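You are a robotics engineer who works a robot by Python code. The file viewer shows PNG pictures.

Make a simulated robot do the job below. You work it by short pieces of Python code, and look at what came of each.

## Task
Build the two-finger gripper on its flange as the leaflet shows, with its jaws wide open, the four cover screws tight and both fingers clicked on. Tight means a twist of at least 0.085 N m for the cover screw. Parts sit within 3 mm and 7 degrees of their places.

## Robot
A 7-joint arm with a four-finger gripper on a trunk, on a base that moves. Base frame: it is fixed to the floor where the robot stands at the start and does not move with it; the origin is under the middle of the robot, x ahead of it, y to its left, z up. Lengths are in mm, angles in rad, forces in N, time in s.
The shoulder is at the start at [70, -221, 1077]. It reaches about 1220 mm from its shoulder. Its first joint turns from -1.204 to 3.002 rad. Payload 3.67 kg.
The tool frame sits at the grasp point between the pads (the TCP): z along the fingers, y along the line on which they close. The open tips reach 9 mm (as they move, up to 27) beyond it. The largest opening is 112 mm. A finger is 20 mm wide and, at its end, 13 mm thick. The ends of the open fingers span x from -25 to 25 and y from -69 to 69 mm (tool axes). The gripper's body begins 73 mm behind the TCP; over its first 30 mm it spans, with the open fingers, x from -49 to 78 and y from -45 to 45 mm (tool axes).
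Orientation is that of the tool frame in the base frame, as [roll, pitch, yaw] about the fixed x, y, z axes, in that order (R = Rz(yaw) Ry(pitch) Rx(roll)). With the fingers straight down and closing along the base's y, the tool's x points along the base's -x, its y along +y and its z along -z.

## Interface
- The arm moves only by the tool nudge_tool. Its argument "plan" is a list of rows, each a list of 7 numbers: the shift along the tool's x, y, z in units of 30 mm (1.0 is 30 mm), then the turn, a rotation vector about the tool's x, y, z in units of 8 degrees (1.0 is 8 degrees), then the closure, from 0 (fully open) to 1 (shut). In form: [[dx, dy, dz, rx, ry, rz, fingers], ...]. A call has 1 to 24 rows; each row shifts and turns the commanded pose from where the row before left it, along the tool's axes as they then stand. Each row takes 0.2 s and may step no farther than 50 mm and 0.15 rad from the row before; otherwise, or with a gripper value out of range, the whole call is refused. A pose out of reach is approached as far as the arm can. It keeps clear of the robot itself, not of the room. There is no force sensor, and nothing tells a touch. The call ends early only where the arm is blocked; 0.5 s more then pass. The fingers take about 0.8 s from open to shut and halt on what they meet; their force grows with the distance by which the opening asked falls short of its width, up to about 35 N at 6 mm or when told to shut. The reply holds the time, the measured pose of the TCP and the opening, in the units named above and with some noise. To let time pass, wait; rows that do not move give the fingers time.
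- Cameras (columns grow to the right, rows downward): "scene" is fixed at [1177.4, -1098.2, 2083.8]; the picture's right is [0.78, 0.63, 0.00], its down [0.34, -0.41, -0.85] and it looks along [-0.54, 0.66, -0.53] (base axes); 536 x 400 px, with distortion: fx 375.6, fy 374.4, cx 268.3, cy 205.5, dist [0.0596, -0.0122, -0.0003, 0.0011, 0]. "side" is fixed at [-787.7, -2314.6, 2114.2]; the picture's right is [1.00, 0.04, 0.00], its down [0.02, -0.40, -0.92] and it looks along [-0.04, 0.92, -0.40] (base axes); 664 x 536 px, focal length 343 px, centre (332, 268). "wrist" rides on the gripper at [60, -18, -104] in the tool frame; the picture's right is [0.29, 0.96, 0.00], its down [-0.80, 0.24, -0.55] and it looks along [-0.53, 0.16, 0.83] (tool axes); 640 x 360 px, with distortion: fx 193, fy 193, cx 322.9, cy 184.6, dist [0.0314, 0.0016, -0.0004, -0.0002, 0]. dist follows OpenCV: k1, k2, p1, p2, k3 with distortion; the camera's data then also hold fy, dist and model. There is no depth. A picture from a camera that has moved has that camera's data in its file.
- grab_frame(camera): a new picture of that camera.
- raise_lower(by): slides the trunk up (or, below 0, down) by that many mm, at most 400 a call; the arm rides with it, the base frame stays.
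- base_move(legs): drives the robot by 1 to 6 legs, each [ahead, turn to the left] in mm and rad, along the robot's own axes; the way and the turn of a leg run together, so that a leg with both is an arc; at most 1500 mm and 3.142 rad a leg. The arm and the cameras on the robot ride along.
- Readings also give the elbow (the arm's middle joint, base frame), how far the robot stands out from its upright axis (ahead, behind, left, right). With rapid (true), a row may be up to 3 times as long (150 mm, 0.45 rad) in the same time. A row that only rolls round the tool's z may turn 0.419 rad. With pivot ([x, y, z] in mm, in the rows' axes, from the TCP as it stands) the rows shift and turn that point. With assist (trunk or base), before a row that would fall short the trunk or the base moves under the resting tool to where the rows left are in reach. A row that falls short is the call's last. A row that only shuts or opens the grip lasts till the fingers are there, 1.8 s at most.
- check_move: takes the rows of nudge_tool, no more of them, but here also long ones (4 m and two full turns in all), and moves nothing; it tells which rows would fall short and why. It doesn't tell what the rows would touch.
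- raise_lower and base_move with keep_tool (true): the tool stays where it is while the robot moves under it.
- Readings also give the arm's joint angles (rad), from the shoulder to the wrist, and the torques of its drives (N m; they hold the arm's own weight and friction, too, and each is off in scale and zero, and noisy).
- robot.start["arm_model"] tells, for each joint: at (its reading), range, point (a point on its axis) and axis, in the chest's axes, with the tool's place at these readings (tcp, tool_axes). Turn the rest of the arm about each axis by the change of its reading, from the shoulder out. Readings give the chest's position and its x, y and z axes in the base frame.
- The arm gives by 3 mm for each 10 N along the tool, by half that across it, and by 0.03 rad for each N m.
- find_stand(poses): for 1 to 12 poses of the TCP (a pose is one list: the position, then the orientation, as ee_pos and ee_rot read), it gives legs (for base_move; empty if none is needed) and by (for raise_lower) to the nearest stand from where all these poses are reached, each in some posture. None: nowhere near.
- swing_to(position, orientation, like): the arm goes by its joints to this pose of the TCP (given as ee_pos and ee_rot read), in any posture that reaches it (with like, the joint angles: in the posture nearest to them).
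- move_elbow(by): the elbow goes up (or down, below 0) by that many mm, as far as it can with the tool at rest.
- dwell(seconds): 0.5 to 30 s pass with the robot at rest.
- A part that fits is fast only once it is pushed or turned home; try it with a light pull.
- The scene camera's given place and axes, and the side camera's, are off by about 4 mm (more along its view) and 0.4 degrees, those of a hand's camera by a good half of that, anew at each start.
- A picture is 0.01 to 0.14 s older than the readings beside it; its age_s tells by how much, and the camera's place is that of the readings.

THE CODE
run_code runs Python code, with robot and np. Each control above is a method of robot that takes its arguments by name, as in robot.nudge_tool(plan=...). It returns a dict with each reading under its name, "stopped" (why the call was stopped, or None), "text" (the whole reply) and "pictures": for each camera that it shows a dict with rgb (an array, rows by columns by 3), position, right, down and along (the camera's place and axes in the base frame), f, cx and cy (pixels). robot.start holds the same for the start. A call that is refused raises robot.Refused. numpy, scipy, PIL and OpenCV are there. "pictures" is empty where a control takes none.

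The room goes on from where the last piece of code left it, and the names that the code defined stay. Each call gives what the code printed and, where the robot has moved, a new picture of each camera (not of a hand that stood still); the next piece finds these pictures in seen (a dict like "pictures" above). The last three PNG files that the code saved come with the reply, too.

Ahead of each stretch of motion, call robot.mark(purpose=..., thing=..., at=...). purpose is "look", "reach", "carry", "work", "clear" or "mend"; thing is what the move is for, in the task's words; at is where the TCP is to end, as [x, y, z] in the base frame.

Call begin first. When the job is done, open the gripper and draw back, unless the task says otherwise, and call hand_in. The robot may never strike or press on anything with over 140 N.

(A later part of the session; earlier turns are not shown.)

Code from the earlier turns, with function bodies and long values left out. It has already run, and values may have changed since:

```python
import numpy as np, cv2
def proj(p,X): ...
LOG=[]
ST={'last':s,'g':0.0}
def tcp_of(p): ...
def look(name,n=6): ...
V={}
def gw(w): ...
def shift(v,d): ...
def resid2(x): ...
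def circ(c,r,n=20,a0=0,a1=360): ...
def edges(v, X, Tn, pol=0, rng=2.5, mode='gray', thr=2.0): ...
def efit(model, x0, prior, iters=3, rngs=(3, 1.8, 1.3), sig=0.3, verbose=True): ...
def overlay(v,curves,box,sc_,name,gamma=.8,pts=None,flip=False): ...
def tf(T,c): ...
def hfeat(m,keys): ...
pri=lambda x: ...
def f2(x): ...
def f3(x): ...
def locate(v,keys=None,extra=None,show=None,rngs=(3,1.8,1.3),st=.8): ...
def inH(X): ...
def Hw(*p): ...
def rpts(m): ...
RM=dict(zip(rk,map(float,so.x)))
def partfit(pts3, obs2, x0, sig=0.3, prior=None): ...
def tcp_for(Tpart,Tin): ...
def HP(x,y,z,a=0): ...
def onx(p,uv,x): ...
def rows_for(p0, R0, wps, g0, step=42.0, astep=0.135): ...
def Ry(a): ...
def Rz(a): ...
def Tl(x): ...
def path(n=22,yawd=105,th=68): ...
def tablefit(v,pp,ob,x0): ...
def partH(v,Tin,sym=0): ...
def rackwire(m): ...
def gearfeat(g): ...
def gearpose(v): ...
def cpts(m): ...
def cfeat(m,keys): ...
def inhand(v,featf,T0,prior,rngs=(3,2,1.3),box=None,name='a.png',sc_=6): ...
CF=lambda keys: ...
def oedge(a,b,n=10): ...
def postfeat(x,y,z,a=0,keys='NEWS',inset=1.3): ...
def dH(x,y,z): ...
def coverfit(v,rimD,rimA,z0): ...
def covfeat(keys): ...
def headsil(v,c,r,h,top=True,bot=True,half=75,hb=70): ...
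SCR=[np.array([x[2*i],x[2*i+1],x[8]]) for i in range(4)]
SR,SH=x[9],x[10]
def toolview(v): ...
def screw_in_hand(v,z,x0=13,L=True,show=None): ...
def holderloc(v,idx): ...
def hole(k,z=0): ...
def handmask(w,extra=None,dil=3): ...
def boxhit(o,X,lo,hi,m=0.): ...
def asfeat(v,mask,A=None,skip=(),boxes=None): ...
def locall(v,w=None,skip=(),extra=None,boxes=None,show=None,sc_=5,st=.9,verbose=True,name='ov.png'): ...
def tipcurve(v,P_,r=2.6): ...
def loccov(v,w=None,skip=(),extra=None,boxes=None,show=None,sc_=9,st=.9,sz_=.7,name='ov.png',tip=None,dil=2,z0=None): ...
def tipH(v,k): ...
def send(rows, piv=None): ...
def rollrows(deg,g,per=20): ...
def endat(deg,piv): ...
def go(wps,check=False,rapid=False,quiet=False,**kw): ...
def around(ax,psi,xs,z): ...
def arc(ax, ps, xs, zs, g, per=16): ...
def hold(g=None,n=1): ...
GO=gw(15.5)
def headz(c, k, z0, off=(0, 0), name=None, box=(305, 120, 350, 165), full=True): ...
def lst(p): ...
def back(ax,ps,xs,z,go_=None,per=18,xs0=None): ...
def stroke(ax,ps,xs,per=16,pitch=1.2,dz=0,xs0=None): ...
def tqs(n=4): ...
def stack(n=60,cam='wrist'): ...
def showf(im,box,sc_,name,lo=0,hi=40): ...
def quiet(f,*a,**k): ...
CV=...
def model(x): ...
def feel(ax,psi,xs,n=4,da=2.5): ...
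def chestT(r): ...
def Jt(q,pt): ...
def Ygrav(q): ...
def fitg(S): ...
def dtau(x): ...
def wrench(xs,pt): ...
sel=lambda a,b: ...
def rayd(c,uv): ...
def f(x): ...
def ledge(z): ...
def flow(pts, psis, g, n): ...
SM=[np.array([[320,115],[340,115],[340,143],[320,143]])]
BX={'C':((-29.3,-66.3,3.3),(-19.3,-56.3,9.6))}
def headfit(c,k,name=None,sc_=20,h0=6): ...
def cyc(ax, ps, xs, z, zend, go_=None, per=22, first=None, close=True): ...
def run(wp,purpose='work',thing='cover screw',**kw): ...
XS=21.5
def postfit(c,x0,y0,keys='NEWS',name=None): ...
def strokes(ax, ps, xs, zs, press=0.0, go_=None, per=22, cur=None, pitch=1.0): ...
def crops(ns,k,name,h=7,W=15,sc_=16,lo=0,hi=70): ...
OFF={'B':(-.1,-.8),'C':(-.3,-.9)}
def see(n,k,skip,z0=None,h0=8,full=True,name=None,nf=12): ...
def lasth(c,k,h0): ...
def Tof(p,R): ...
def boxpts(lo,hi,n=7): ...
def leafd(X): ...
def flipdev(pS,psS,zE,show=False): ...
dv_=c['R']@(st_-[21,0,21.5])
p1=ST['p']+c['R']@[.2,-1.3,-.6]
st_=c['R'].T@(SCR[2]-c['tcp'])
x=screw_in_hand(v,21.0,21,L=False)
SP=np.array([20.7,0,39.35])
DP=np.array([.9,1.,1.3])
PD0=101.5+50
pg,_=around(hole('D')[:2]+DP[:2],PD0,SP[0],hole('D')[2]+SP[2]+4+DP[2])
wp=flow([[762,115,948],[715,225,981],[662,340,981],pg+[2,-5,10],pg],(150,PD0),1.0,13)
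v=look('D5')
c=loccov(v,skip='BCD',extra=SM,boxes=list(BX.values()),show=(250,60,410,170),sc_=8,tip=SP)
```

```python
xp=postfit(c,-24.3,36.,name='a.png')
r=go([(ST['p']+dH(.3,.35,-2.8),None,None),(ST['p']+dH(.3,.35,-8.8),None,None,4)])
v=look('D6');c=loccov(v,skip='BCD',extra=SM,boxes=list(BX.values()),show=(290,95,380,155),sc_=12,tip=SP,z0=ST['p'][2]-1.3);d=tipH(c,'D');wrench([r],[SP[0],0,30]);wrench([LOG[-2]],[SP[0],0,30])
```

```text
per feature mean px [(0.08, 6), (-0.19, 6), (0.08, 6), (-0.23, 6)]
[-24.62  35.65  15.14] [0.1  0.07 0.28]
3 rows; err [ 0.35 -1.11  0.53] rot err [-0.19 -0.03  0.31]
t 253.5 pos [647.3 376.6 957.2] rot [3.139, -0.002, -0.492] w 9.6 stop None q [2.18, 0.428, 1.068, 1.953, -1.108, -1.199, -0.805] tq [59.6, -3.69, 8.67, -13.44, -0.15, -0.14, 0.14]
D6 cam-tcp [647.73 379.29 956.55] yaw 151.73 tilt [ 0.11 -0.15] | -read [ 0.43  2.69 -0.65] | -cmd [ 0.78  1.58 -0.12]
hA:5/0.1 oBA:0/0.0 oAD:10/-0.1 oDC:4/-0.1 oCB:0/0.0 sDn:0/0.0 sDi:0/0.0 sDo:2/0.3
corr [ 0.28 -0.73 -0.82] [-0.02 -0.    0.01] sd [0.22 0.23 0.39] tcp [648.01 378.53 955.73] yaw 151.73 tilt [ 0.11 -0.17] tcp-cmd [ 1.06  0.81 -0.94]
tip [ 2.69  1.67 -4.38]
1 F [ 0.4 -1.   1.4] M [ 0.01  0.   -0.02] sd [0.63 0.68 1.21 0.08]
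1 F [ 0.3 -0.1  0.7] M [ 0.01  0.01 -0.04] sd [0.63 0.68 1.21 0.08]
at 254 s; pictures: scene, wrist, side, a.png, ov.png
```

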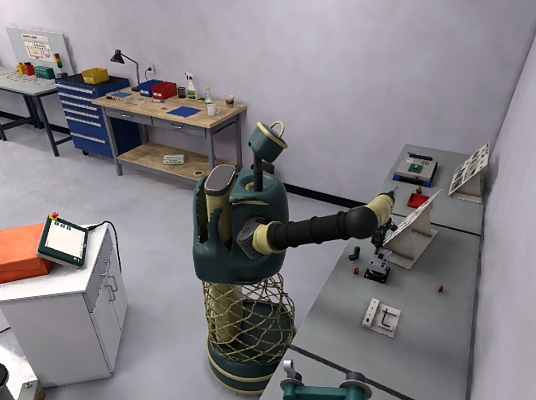

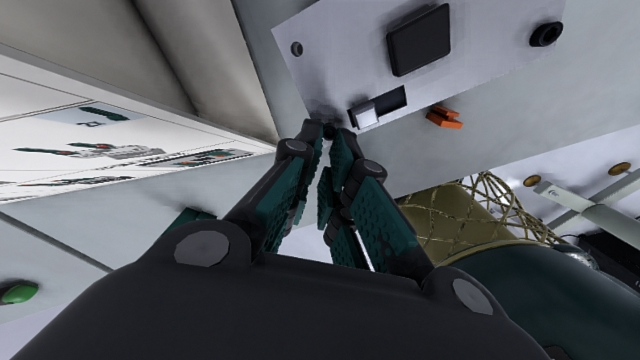

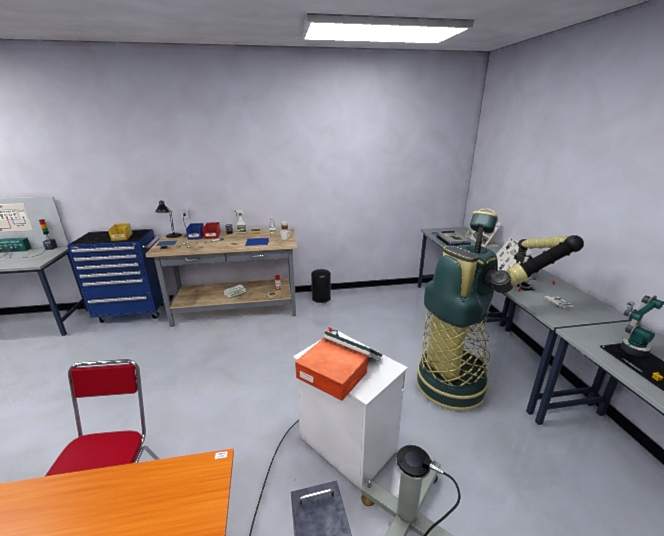

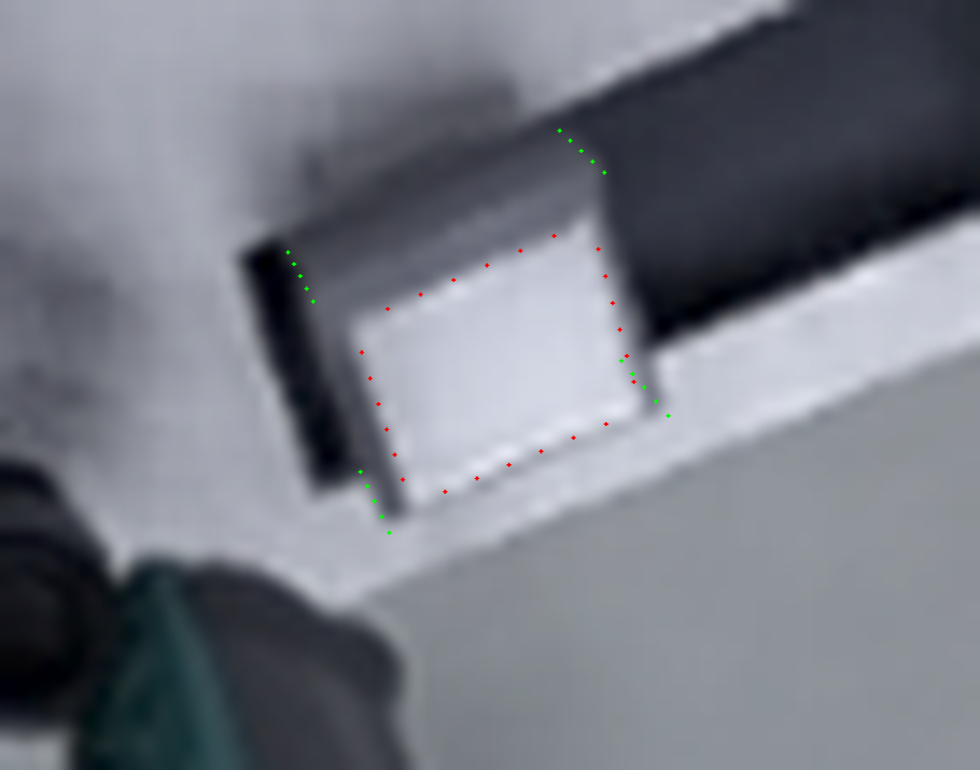

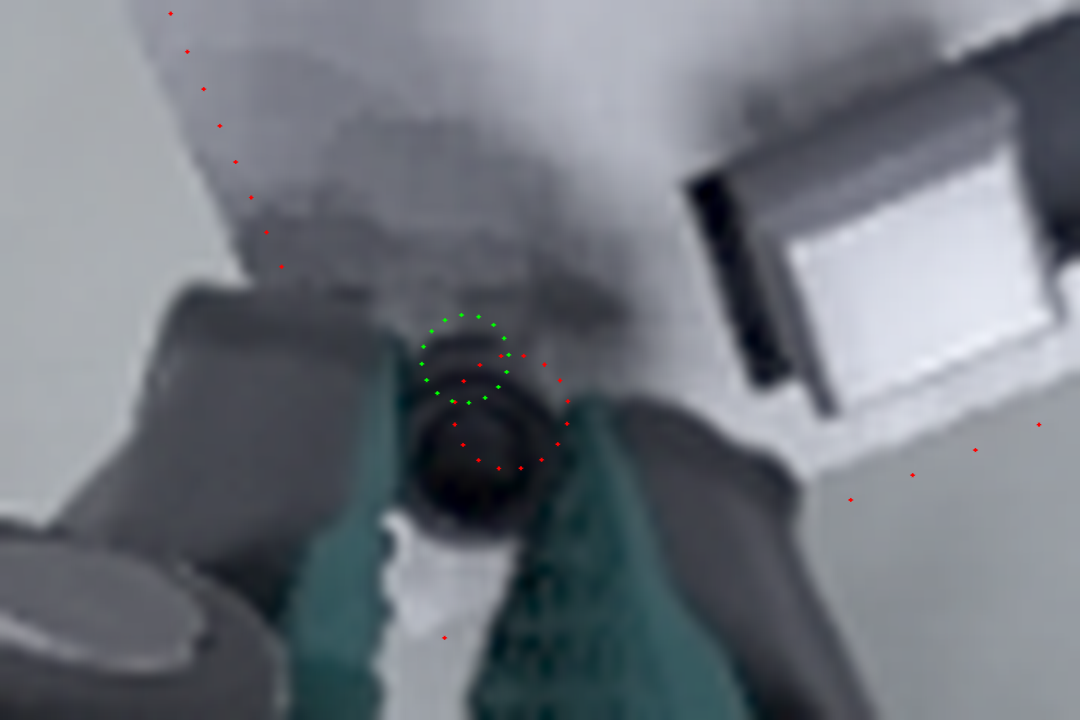

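```python
def seed(v,p=None):
    d=(v['cmd'][0]-DP if p is None else p)-v['tcp'];w=shift(v,d);w['raw']=shift(v['raw'],d);w['tcp']=v['tcp']+d;return w
def fix(v,skip,k=None,**kw):
    bx=[BX[j] for j in BX if j!=k]
    c=quiet(loccov,seed(v),skip=skip,extra=SM,boxes=bx,st=1.2,sz_=1.2);c=seed(v,c['tcp'])
    return loccov(c,skip=skip,extra=SM,boxes=bx,st=1.2,sz_=1.2,**kw)
DP=np.array([1.,1.3,1.3])
c=fix(V['D6'],'BCD',show=(290,95,380,155),sc_=12,tip=SP);d=tipH(c,'D');postfit(c,-24.3,36.)
```

```text
hA:16/-0.1 oBA:7/0.0 oAD:23/-0.1 oDC:27/0.0 oCB:2/-0.0 sDn:8/-0.1 sDi:8/0.1 sDo:8/0.2
corr [ 0.01 -0.16 -0.02] [ 0.02  0.02 -0.11] sd [0.21 0.18 0.12] tcp [646.25 376.13 955.57] yaw 151.62 tilt [ 0.09 -0.13] tcp-cmd [-0.7  -1.58 -1.1 ]
tip [ 0.45 -0.33 -4.55]
per feature mean px [(0.14, 6), (-0.18, 6), (0.12, 6), (-0.23, 6)]
[-24.62  35.66  15.11] [0.11 0.07 0.28]
at 254 s; pictures: ov.png
```

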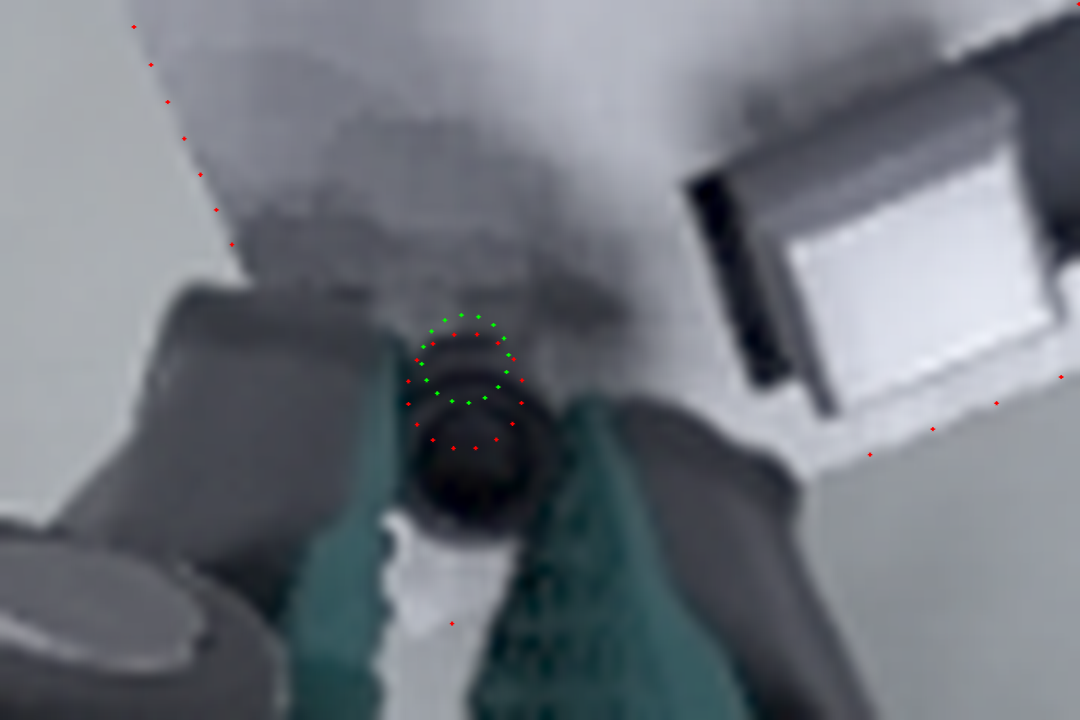

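```python
OFF['D']=(0,-.4);DP=np.array([.9,1.4,1.3]);AXd=(hole('D')+dH(*OFF['D'],0))[:2]+DP[:2];PSD=(153.5,47)
wp=[(*around(AXd,PD0,SP[0],951.5),1.0)]*2+arc(AXd,(PD0,49),(SP[0],)*2,(951.5,951.1),1.0,per=13)
r=run(wp);ND=PD0-49
v=look('D7');c=fix(v,'BCD',show=(250,70,410,170),sc_=8,tip=SP);d=tipH(c,'D');wrench([r],[SP[0],0,30]);screw_in_hand(v,21.1,20.8,L=False);xp=postfit(c,-24.6,35.7)
print([ (c['R'].T@(Hw(xp[0]+a*RM['px'],xp[1]+RM['py'],10)-c['tcp'])).round(1) for a in(-1,1)],r['joint angles'])
```

```text
D7 cam-tcp [678.62 381.99 952.65] yaw 49.09 tilt [-0.15 -0.19] | -read [-0.68 -0.81 -0.45] | -cmd [ 0.04 -1.07  1.55]
oBA:22/-0.0 oDC:20/-0.1 sBn:8/0.1 sDn:8/0.1 sBi:3/0.2 sDi:8/0.1 sBo:8/0.2 sDo:8/0.5
corr [ 0.06 -0.03  0.02] [0.   0.   0.06] sd [0.19 0.2  0.19] tcp [677.78 381.56 951.07] yaw 49.15 tilt [-0.15 -0.18] tcp-cmd [-0.8  -1.51 -0.03]
tip [-0.02 -0.67 -9.01]
1 F [0.4 0.4 7.7] M [ 0.01 -0.01 -0.05] sd [0.68 0.65 1.26 0.08]
per feature mean px [(-0.0, 9)]
screw in tool [20.59 -0.02 43.1 ] [ 0.07  0.09 10.  ]
per feature mean px [(-0.65, 4), (-0.04, 6), (-0.19, 6), (None, 0)]
[-25.23  36.06  15.06] [0.08 0.09 0.3 ]
[array([36.7, -8.9, 23.7]), array([ 27.5, -16. ,  23.7])] [2.36, 0.293, 0.792, 1.895, -0.876, -0.993, 0.768]
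at 256 s; pictures: scene, wrist, side, ov.png
```

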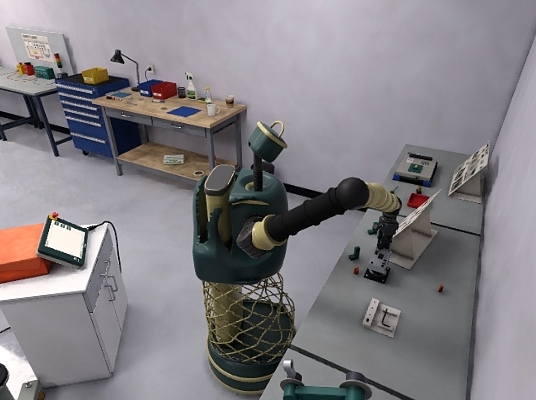

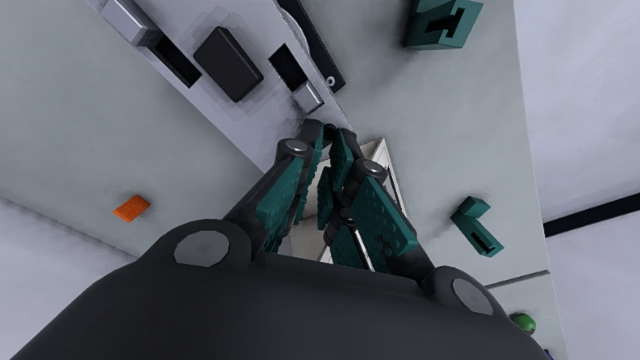

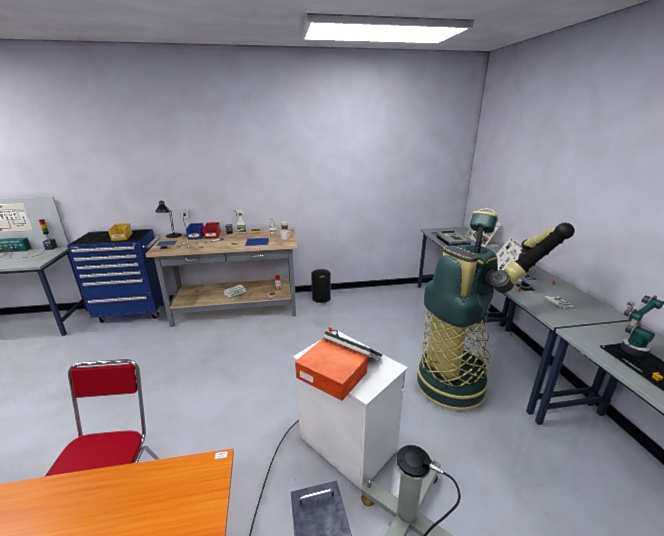

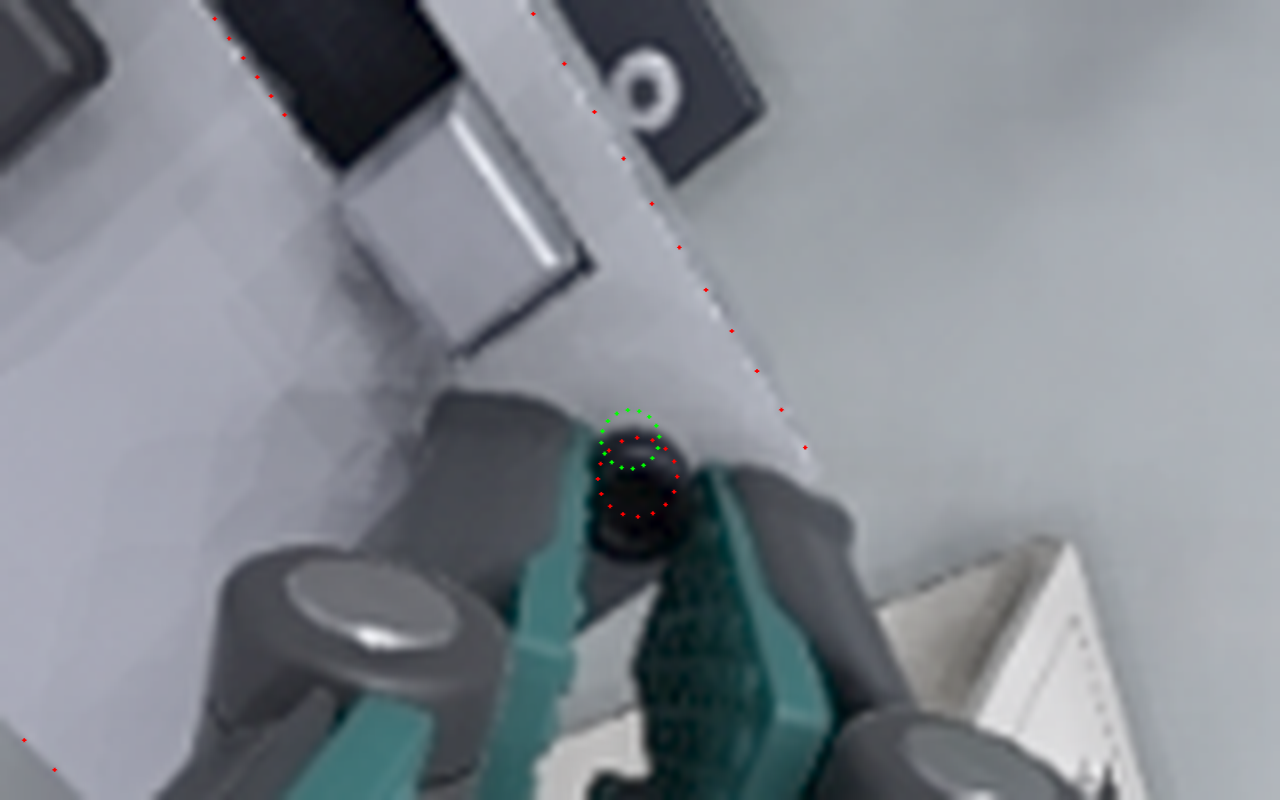

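```python
def see(n,k,skip,h0=8,full=True,name=None,nf=8):
    off=OFF[k];v=quiet(look,n,nf);c=quiet(fix,v,skip,k);CV[n]=c
    print(n,'t',ST['last']['time_s'],'w',ST['last']['gripper_width'],'axis in tool',(c['R'].T@(hole(k)+dH(*off,0)-c['tcp'])).round(2),'tcp-cmd',(c['tcp']-ST['p']).round(1),end=' ')
    u=proj(c,hole(k)+[0,0,h0])[0].astype(int);headz(c,k,h0,off,name=name,box=(u[0]-22,u[1]-22,u[0]+23,u[1]+23),full=full);return c
PSD=(153.5,46);OFF['D']=(0,-.5)
r=run(cyc(AXd,(PSD[0],49),XS,952.9,952.9,first=(SP[0],ST['p'][2]),close=False)[:-1])
c=see('D8','D','BCD',h0=10,name='a.png');xp=postfit(c,-24.6,35.7)
cl=(c['R'].T@(Hw(xp[0]-RM['px'],xp[1]+RM['py'],10)-c['tcp']));print(cl)
if cl[0]>25.5:
    r=strokes(AXd,PSD,XS,[952.9,952.7,952.5,952.2,951.9,951.7],press=.6);ND+=5*107.5
    c=see('D9','D','BCD',h0=8.6,name='b.png');print(ND)
```

```text
D8 t 258.0 w 15.6 axis in tool [20.37  0.01 30.18] tcp-cmd [-0.1 -2.1 -2. ] head top over cover 10.46 side 0.41 [0.2  0.08]
per feature mean px [(0.12, 6), (-0.17, 6), (0.15, 6), (-0.36, 6)]
[-24.63  35.74  15.06] [0.11 0.07 0.28]
[25.72 17.7  23.49]
D9 t 276.1 w 15.4 axis in tool [21.38  0.01 28.48] tcp-cmd [-0.9 -1.7 -2.4] head top over cover 9.08 side 0.35 [0.21 0.08]
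640.0
at 276 s; pictures: scene, wrist, side, a.png, b.png
```

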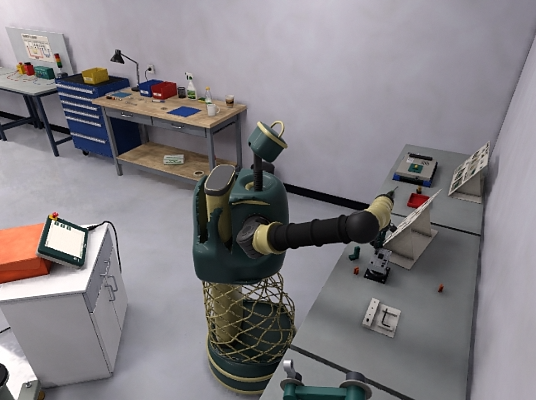

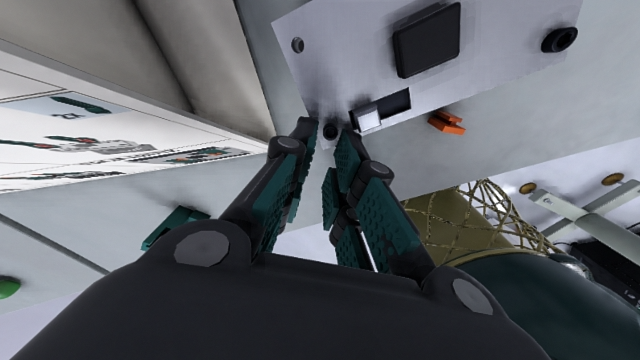

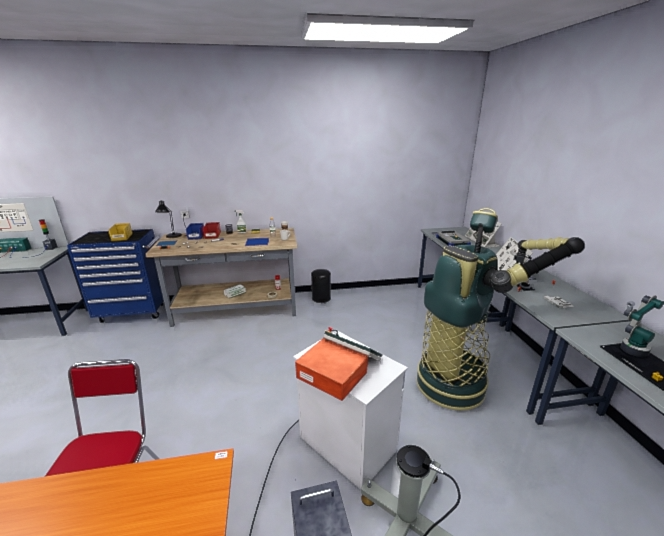

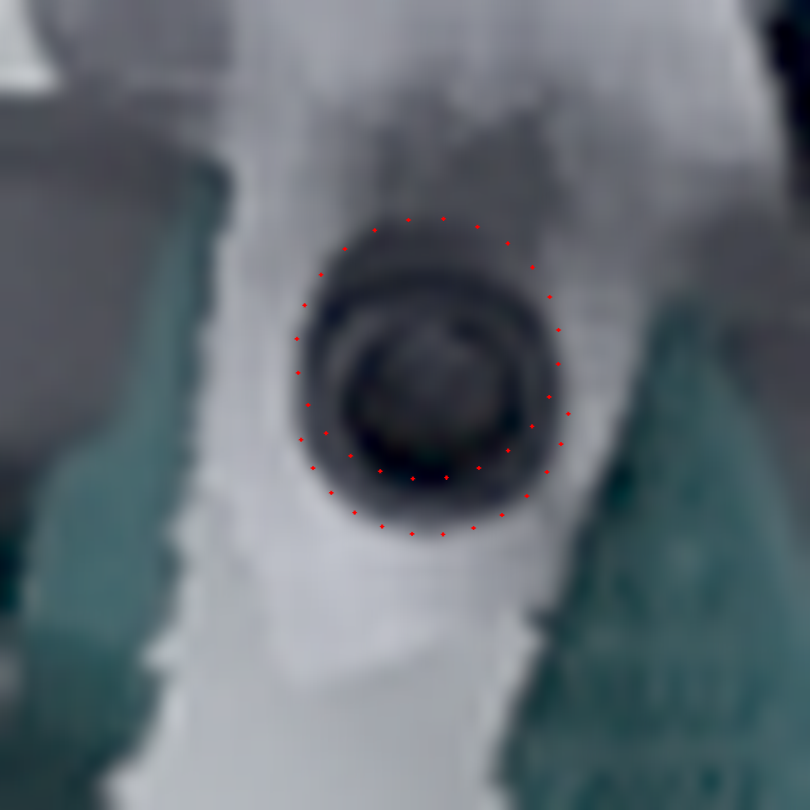

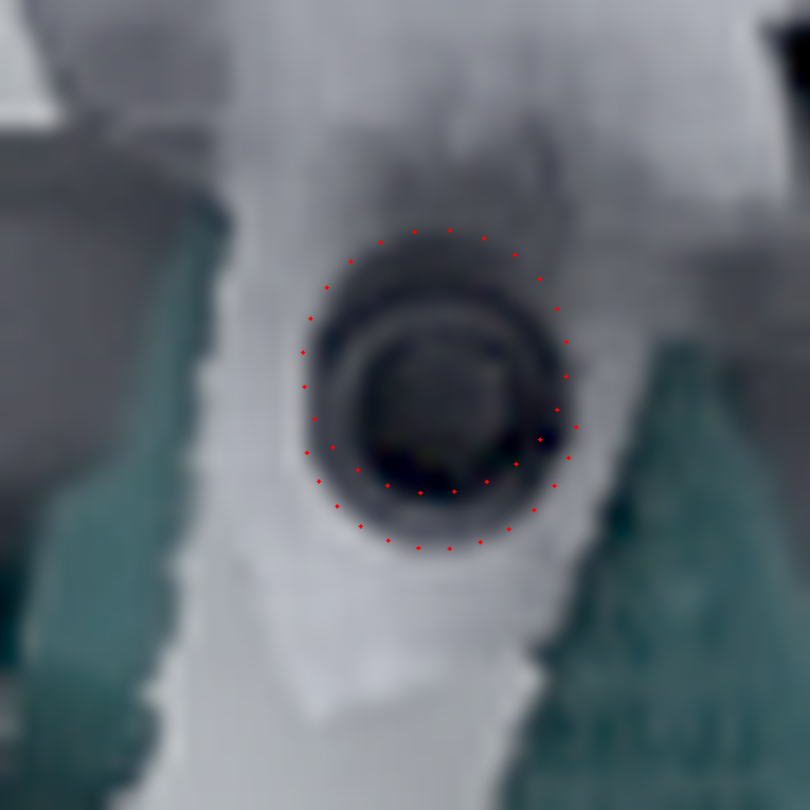

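```python
PSD=(153,45.5)
r=strokes(AXd,PSD,XS,[951.7,951.6,951.5,951.4,951.3,951.2,951.1,951.1,951.0,951.0],cur=(153.5,XS));ND+=9*107.5
c=see('D10','D','BCD',h0=6.5);print(ND)
for i in(11,12):
    r=strokes(AXd,PSD,XS,[951.0,951.0],pitch=0);ND+=107.5
    c=see('D%d'%i,'D','BCD',h0=6)
print(ND);crops(['D8','D9','D10','D11','D12'],'D','a.png',h=6,sc_=20,hi=90)
```

```text
D10 t 308.0 w 15.5 axis in tool [22.59 -0.25 27.41] tcp-cmd [-2.  -1.3 -2.8] head top over cover 6.41 side 0.42 [0.21 0.08]
1607.5
D11 t 311.4 w 15.5 axis in tool [22.23 -1.22 27.27] tcp-cmd [-2.2 -2.1 -3. ] head top over cover 6.06 side 0.35 [0.21 0.08]
D12 t 315.1 w 14.6 axis in tool [21.73 -0.64 27.34] tcp-cmd [-1.5 -2.  -2.9] head top over cover 5.85 side 0.42 [0.21 0.08]
1822.5
at 315 s; pictures: scene, wrist, side, a.png
```

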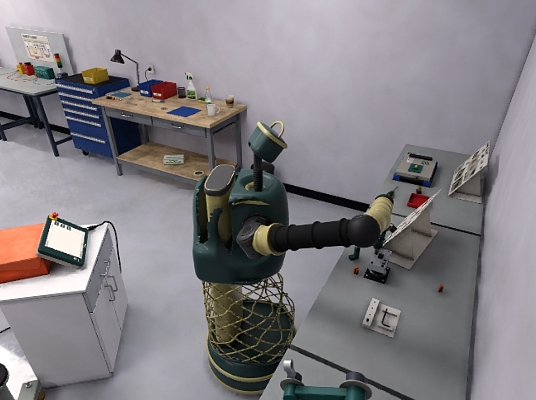

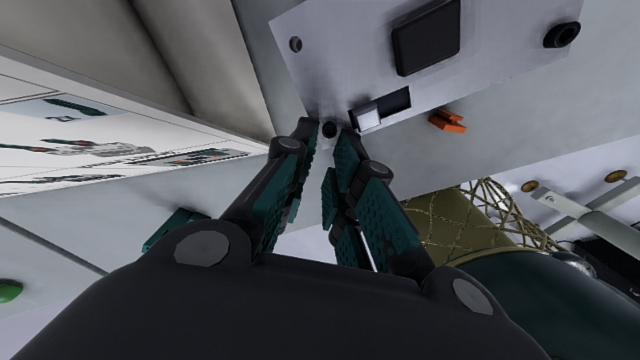

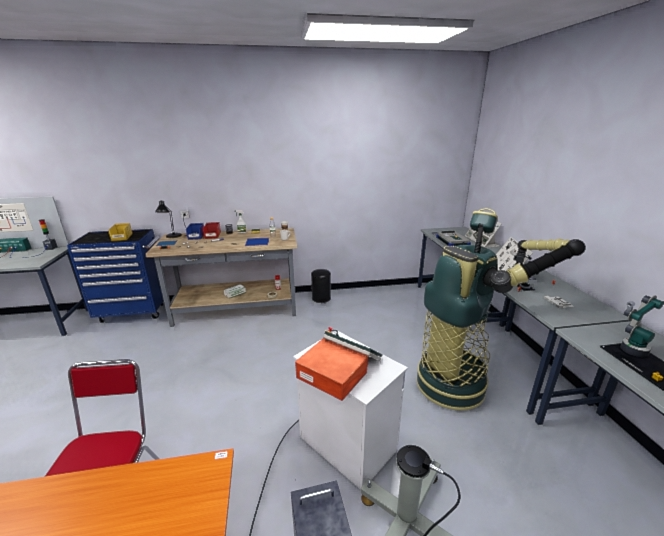

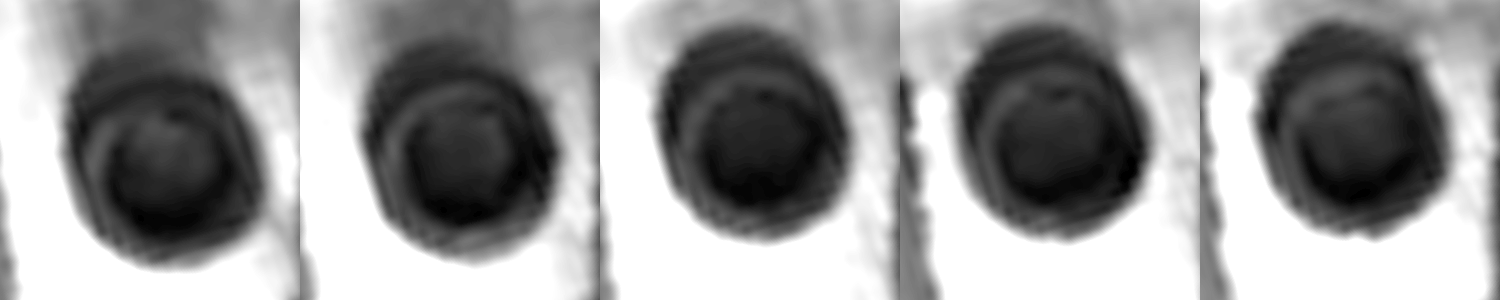

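```python
for i in(13,14,15,16):
    r=strokes(AXd,PSD,21.2,[ST['p'][2],951.2],pitch=0,cur=(153,XS) if i==13 else None);ND+=107.5
    c=see('D%d'%i,'D','BCD',h0=5.6);h=lasth(c,'D',5.6);print('   ',ND,'lag behind thread %.2f mm'%(h+ND/360-10.85))
    if h+ND/360-10.85>.4:break
crops(['D%d'%j for j in range(12,i+1)],'D','a.png',h=6,sc_=20,hi=90);postfit(c,-24.6,35.7)
```

```text
D13 t 323.4 w 15.8 axis in tool [22.45 -1.08 27.31] tcp-cmd [-2.6 -1.7 -3.3] head top over cover 5.62 side 0.37 [0.21 0.08]
    1930.0 lag behind thread 0.13 mm
D14 t 327.1 w 15.1 axis in tool [22.43 -0.93 27.34] tcp-cmd [-2.4 -1.6 -3.1] head top over cover 5.69 side 0.37 [0.21 0.08]
    2037.5 lag behind thread 0.50 mm
per feature mean px [(0.11, 6), (-0.2, 6), (0.13, 6), (-0.35, 6)]
[-24.67  35.71  15.09] [0.11 0.07 0.28]
at 327 s; pictures: scene, wrist, side, a.png
```

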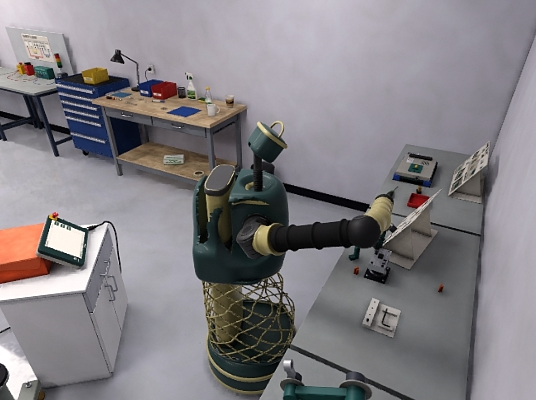

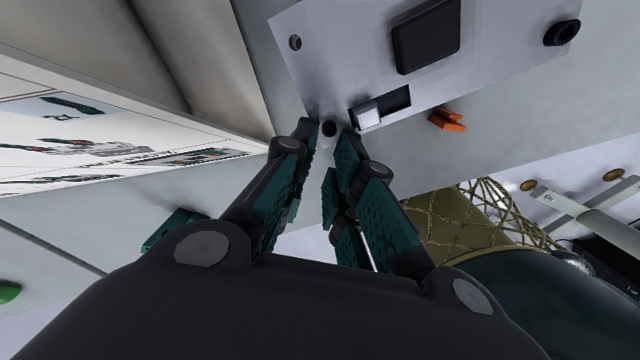

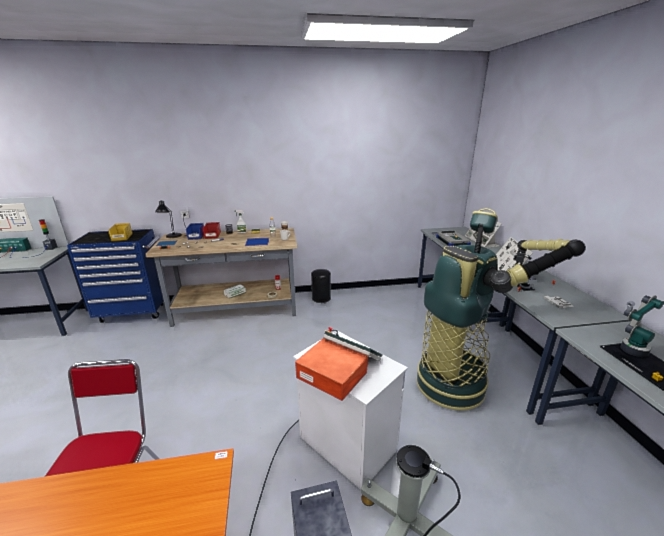

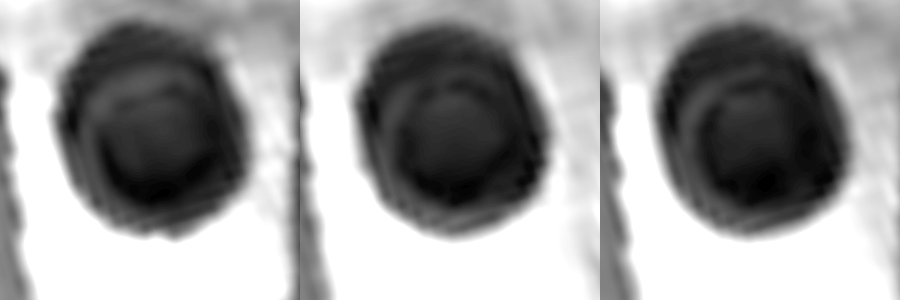

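```python
cs=[quiet(holderloc,V['B1'],[1,2,3]),quiet(holderloc,V['B3'],[2,3]),quiet(holderloc,V['D1'],[2,3]),quiet(holderloc,V['D2'],[2,3])]
hs_=[[0],[0],[0],[0]]
model=lambda x:[(c,*circ((SCR[i][0],SCR[i][1],x[0]),x[1],16),1,'gray') for c,ii in zip(cs,hs_) for i in ii]
x,sd,M=efit(model,[836,3.2],lambda x:[(x[0]-836)/10],rngs=(3,2,1.3));print(x,sd);HZ,HR=x
def holdfix(v,heads,holes):
    v=seed(v)
    model=lambda x:sum([headsil(shift(v,x),SCR[i],SR,SH,half=50,hb=50) for i in heads],[])+[(shift(v,x),*circ((SCR[i][0],SCR[i][1],HZ),HR,16),1,'gray') for i in holes]
    x,sd,M=efit(model,np.zeros(6),lambda x:x/[1.2,1.2,1.2,.002,.002,.002],rngs=(3,2,1.3),verbose=False)
    w=shift(v,x);w['tcp'],w['R']=tcp_of(shift(v['raw'],x));print('corr',x[:3],'sd',sd[:3],[int((m[2]>0).sum()) for m in M],'tcp',w['tcp']);w['F']=[a[1] for a in model(x)];return w
DP=np.array([1.,1.4,1.4]);XA=-10
pg,_=around(SCR[3][:2]+DP[:2],172,XA,848.44+21.3+DP[2]+22)
wp=[(ST['p']+[0,0,18],None,GO)]
p0=ST['p'].copy();ST['p']=wp[0][0];wp+=flow([[668,335,974],[730,200,972],[790,70,940],pg+[-1,6,14],pg],(153,172),gw(21),11);ST['p']=p0
print([lst(w[0]) for w in wp])
robot.mark(purpose='reach',thing='cover screw',at=lst(pg-DP-[0,0,22]))
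r=go(wp,step=49.5)
v=look('A1');c=holdfix(v,[3],[0,1]);st_=c['R'].T@(SCR[3]-c['tcp']);print('screw in tool',st_,'tcp-cmd',c['tcp']-ST['p'])
overlay(c,c['F'],(150,90,370,220),6,'a.png')
```

```text
per feature mean px [(-0.04, 16), (-0.06, 16), (0.07, 16), (-0.03, 16)]
[836.37   3.35] [0.09 0.04]
[[646.1, 377.1, 969.2], [660.8, 349.3, 973.3], [677.2, 316.1, 973.9], [695.2, 276.9, 973.6], [714.0, 235.3, 972.9], [732.3, 194.9, 971.8], [751.2, 155.3, 966.1], [769.9, 116.1, 955.5], [786.4, 78.9, 943.1], [800.7, 42.3, 930.2], [812.3, 9.6, 914.1], [815.2, -3.7, 893.1]]
12 rows; err [ 2.06 -1.22 -7.64] rot err [ 0.06 -0.24 -0.14]
t 330.0 pos [817.3  -4.9 885.5] rot [-3.14, -0.004, -0.142] w 21.3 stop None q [2.211, 1.295, 0.916, 2.155, -1.456, -1.454, -1.653] tq [40.34, -16.81, 10.17, -4.77, -0.24, -0.35, 0.17]
A1 cam-tcp [817.77  -4.08 885.66] yaw 171.83 tilt [0.28 0.23] | -read [0.47 0.82 0.16] | -cmd [ 2.53 -0.4  -7.48]
corr [-0.29  1.58 -0.12] sd [0.44 0.38 0.54] [1, 2, 2, 2, 1] tcp [813.94  -3.44 891.62]
screw in tool [-9.65  1.83 43.13] tcp-cmd [-1.3   0.24 -1.52]
at 330 s; pictures: scene, wrist, side, a.png
```

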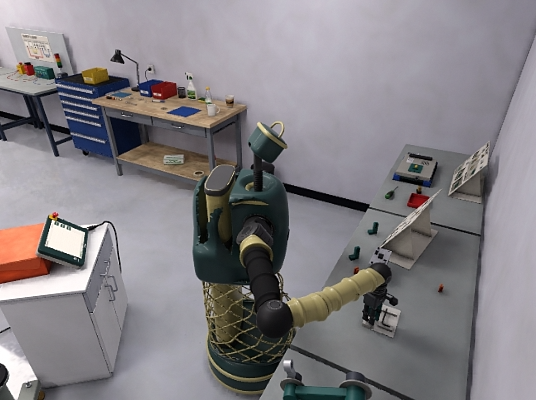

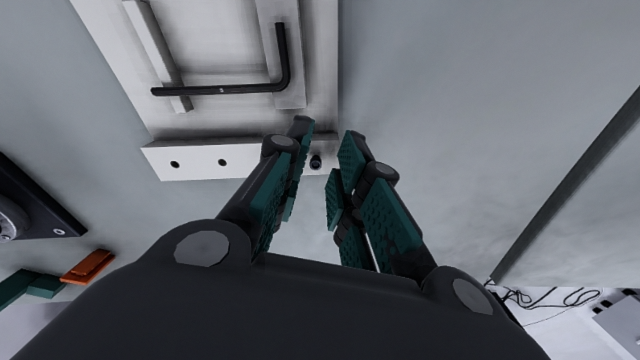

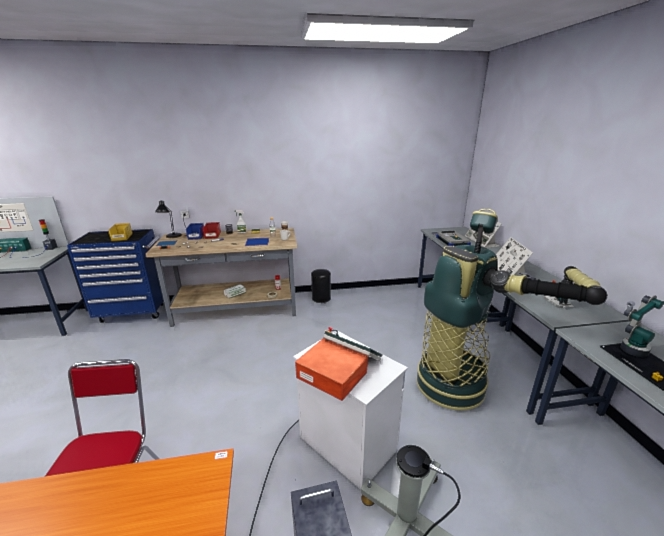

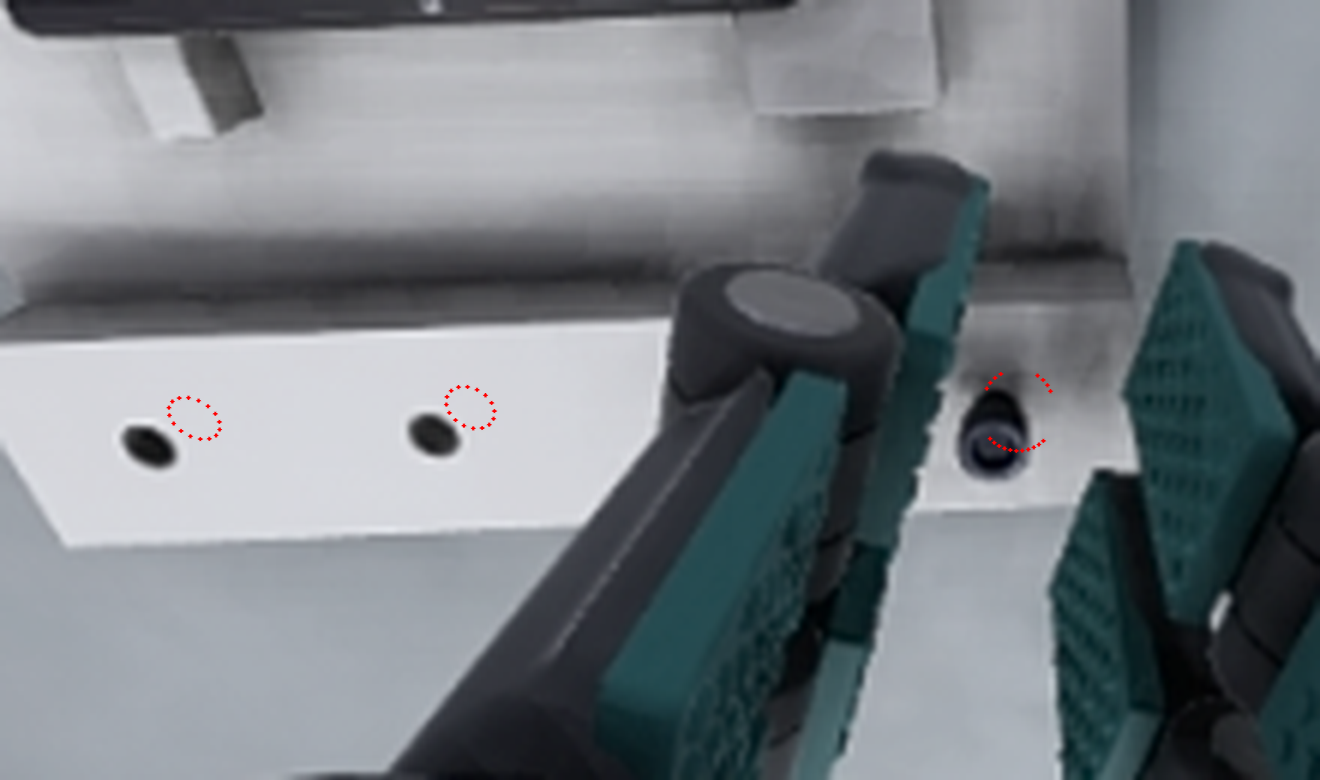

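```python
for x in LOG[-26:]:
    print(x['time_s'],x['ee_pos'],x['ee_rot'],x['chest position'],x['stopped'],end=' ');wrench([x],[10,0,27])
print(LOG[-1]['text']);print(LOG[-3]['text'])
```

```text
247.7 [777.1, 45.0, 869.0] [3.141, 0.004, -0.519] [115.6, 31.8, 1078.1] None 1 F [ 1.1 -0.6  1. ] M [0.02 0.   0.11] sd [0.66 0.71 1.37 0.08]
248.7 [778.7, 46.2, 869.4] [3.141, 0.004, -0.519] [115.7, 31.7, 1078.0] None 1 F [ 0.2 -0.4  1.2] M [ 0.01 -0.    0.01] sd [0.66 0.71 1.37 0.08]
249.6 [778.7, 47.4, 894.2] [3.141, 0.004, -0.519] [115.9, 31.7, 1078.0] None 1 F [ 0.8  0.4 -0.7] M [ 0.   -0.01 -0.03] sd [0.66 0.71 1.35 0.08]
252.7 [646.1, 377.5, 963.4] [3.139, 0.0, -0.494] [116.1, 31.4, 1076.2] None 1 F [ 0.3 -0.1  0.7] M [ 0.01  0.01 -0.04] sd [0.63 0.69 1.21 0.08]
253.5 [647.3, 376.6, 957.2] [3.139, -0.002, -0.492] [116.0, 31.4, 1076.2] None 1 F [ 0.4 -1.1  1.4] M [ 0.01  0.   -0.03] sd [0.63 0.69 1.22 0.08]
255.9 [679.3, 382.8, 953.1] [3.139, -0.003, -2.284] [115.5, 31.8, 1076.7] None 1 F [0.1 0.5 7.6] M [ 0.01 -0.01 -0.05] sd [0.7  0.65 1.26 0.08]
258.0 [646.1, 377.3, 952.0] [-3.141, -0.006, -0.452] [115.6, 32.0, 1076.6] None 1 F [ 0.6 -0.8  1.7] M [0.   0.01 0.01] sd [0.63 0.69 1.22 0.08]
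261.7 [646.3, 377.8, 950.7] [3.137, 0.0, -0.455] [116.0, 32.1, 1076.4] None 1 F [ 0.2 -0.6  1.4] M [0.01 0.   0.1 ] sd [0.63 0.69 1.22 0.08]
265.4 [646.1, 377.0, 951.8] [-3.138, -0.002, -0.457] [114.9, 31.9, 1077.4] None 1 F [ 0.7 -0.2  0.9] M [-0.    0.   -0.07] sd [0.63 0.69 1.22 0.08]
269.1 [645.8, 376.7, 951.5] [-3.138, 0.0, -0.455] [114.9, 31.8, 1077.2] None 1 F [ 0.5 -0.5 -0. ] M [-0.01  0.   -0.03] sd [0.63 0.69 1.22 0.08]
272.6 [646.4, 377.4, 951.4] [3.138, -0.001, -0.458] [116.2, 32.4, 1076.6] None 1 F [ 0.7 -0.4  1.6] M [0.   0.01 0.15] sd [0.63 0.69 1.22 0.08]
276.1 [646.4, 377.1, 950.2] [-3.138, -0.002, -0.46] [115.1, 33.1, 1076.7] None 1 F [-0.1 -0.3  1.3] M [-0.    0.01  0.03] sd [0.63 0.69 1.22 0.08]
279.8 [646.7, 377.5, 950.0] [-3.138, -0.003, -0.464] [115.1, 33.1, 1076.4] None 1 F [-0.2 -0.6  0.8] M [-0.01  0.01  0.01] sd [0.63 0.69 1.22 0.08]
283.5 [644.5, 376.4, 949.0] [-3.138, 0.001, -0.463] [115.4, 32.8, 1077.1] None 1 F [-0.2 -0.8  1.3] M [0.   0.01 0.05] sd [0.63 0.69 1.22 0.08]
287.0 [644.3, 376.8, 948.9] [-3.139, 0.002, -0.467] [115.2, 32.2, 1074.8] None 1 F [ 0.1 -1.3  4.8] M [0.   0.   0.05] sd [0.63 0.69 1.22 0.08]
290.4 [644.5, 376.4, 948.9] [-3.137, 0.0, -0.467] [113.6, 32.4, 1078.0] None 1 F [-1.  -0.5  3.6] M [0.01 0.   0.07] sd [0.63 0.69 1.22 0.08]
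293.9 [644.6, 378.4, 949.8] [-3.14, -0.007, -0.464] [115.6, 31.7, 1077.7] None 1 F [ 1.1 -1.1  6.4] M [ 0.   -0.   -0.04] sd [0.63 0.69 1.22 0.08]
297.4 [644.8, 375.9, 948.6] [-3.141, -0.004, -0.467] [115.5, 31.7, 1077.6] None 1 F [-0.6 -0.5  8. ] M [ 0.01  0.   -0.05] sd [0.63 0.69 1.22 0.08]
300.9 [643.6, 376.8, 949.9] [-3.14, -0.007, -0.465] [115.5, 31.2, 1076.7] None 1 F [ 0.9 -1.2  7.5] M [-0.    0.01 -0.08] sd [0.63 0.69 1.22 0.08]
304.3 [646.6, 377.3, 949.5] [-3.139, -0.004, -0.471] [115.4, 30.8, 1076.3] None 1 F [-2.6 -0.5 10.7] M [ 0.01  0.01 -0.02] sd [0.63 0.69 1.21 0.08]
308.0 [644.7, 378.3, 949.4] [3.141, 0.0, -0.471] [115.0, 32.1, 1078.8] None 1 F [ 1.3 -1.5  9.9] M [ 0.01  0.01 -0.06] sd [0.63 0.69 1.21 0.08]
311.4 [644.1, 376.9, 948.8] [-3.139, -0.005, -0.479] [115.4, 29.7, 1076.0] None 1 F [ 0.2 -0.3 11.7] M [ 0.01  0.01 -0.04] sd [0.63 0.69 1.21 0.08]
315.1 [645.1, 376.7, 948.6] [-3.139, -0.003, -0.472] [115.3, 29.9, 1076.4] None 1 F [-1.3 -1.4  9.6] M [0.01 0.02 0.23] sd [0.63 0.69 1.21 0.08]
323.4 [645.0, 376.5, 949.3] [-3.139, -0.009, -0.478] [114.5, 32.8, 1078.4] None 1 F [ 1.7 -1.5  8.3] M [ 0.    0.01 -0.07] sd [0.63 0.69 1.21 0.08]
327.1 [645.2, 376.7, 949.4] [3.139, -0.004, -0.474] [115.5, 32.8, 1075.7] None 1 F [ 0.8 -1.4 10.5] M [ 0.    0.01 -0.02] sd [0.63 0.69 1.21 0.08]
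330.0 [817.3, -4.9, 885.5] [-3.14, -0.004, -0.142] [115.2, 31.8, 1074.8] None 1 F [0.9 0.5 1.3] M [ 0.01  0.01 -0.02] sd [0.66 0.7  1.3  0.08]
time_s: 330.0
ee_pos: [817.3, -4.9, 885.5]
ee_rot: [-3.14, -0.004, -0.142]
gripper_width: 21.3
joint angles: [2.211, 1.295, 0.916, 2.155, -1.456, -1.454, -1.653]
joint torques: [40.34, -16.81, 10.17, -4.77, -0.24, -0.35, 0.17]
elbow: [675.3, -463.8, 1158.3]
joints allow a turn about the tool's z of: [4.538, -1.222]
trunk travel left (down, up): [-525.0, 315.0]
robot x, y, heading: [111.8, 33.5, 0.547]
stands out: [661.0, 280.0, 300.0, 805.0]
chest position: [115.2, 31.8, 1074.8]
chest axes: [[0.8531, 0.5217, -0.0001], [-0.5217, 0.8531, 0.0005], [0.0003, -0.0004, 1.0]]
time_s: 323.4
ee_pos: [645.0, 376.5, 949.3]
ee_rot: [-3.139, -0.009, -0.478]
gripper_width: 15.8
joint angles: [2.114, 0.452, 1.131, 1.965, -1.178, -1.243, -0.777]
joint torques: [54.85, -4.38, 6.79, -11.68, -0.5, -0.37, 0.11]
elbow: [753.5, -67.7, 1312.0]
joints allow a turn about the tool's z of: [4.712, -2.269]
trunk travel left (down, up): [-525.0, 315.0]
robot x, y, heading: [111.8, 33.5, 0.548]
stands out: [702.0, 280.0, 300.0, 506.0]
chest position: [114.5, 32.8, 1078.4]
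chest axes: [[0.8529, 0.5221, 0.0004], [-0.5221, 0.8529, 0.0002], [-0.0002, -0.0003, 1.0]]
at 330 s; pictures: none, as the robot has not moved
```

```python
def resync(v):
    global DP
    DP=v['cmd'][0]-v['tcp'];print('DP',DP.round(2))
DP=ST['p']-(V['A1']['tcp']+[-1.3,-.8,-.3])
c=holdfix(V['A1'],[3],[0,1]);st_=c['R'].T@(SCR[3]-c['tcp']);print('screw in tool',st_);resync(c)
overlay(c,c['F'],(150,90,370,220),6,'a.png')
```

```text
corr [-0.52 -1.23  0.38] sd [0.31 0.31 0.33] [9, 4, 4, 16, 16] tcp [815.93  -6.2  885.76]
screw in tool [-12.    -0.7   37.26]
DP [-0.7   2.52  7.38]
at 330 s; pictures: a.png
```

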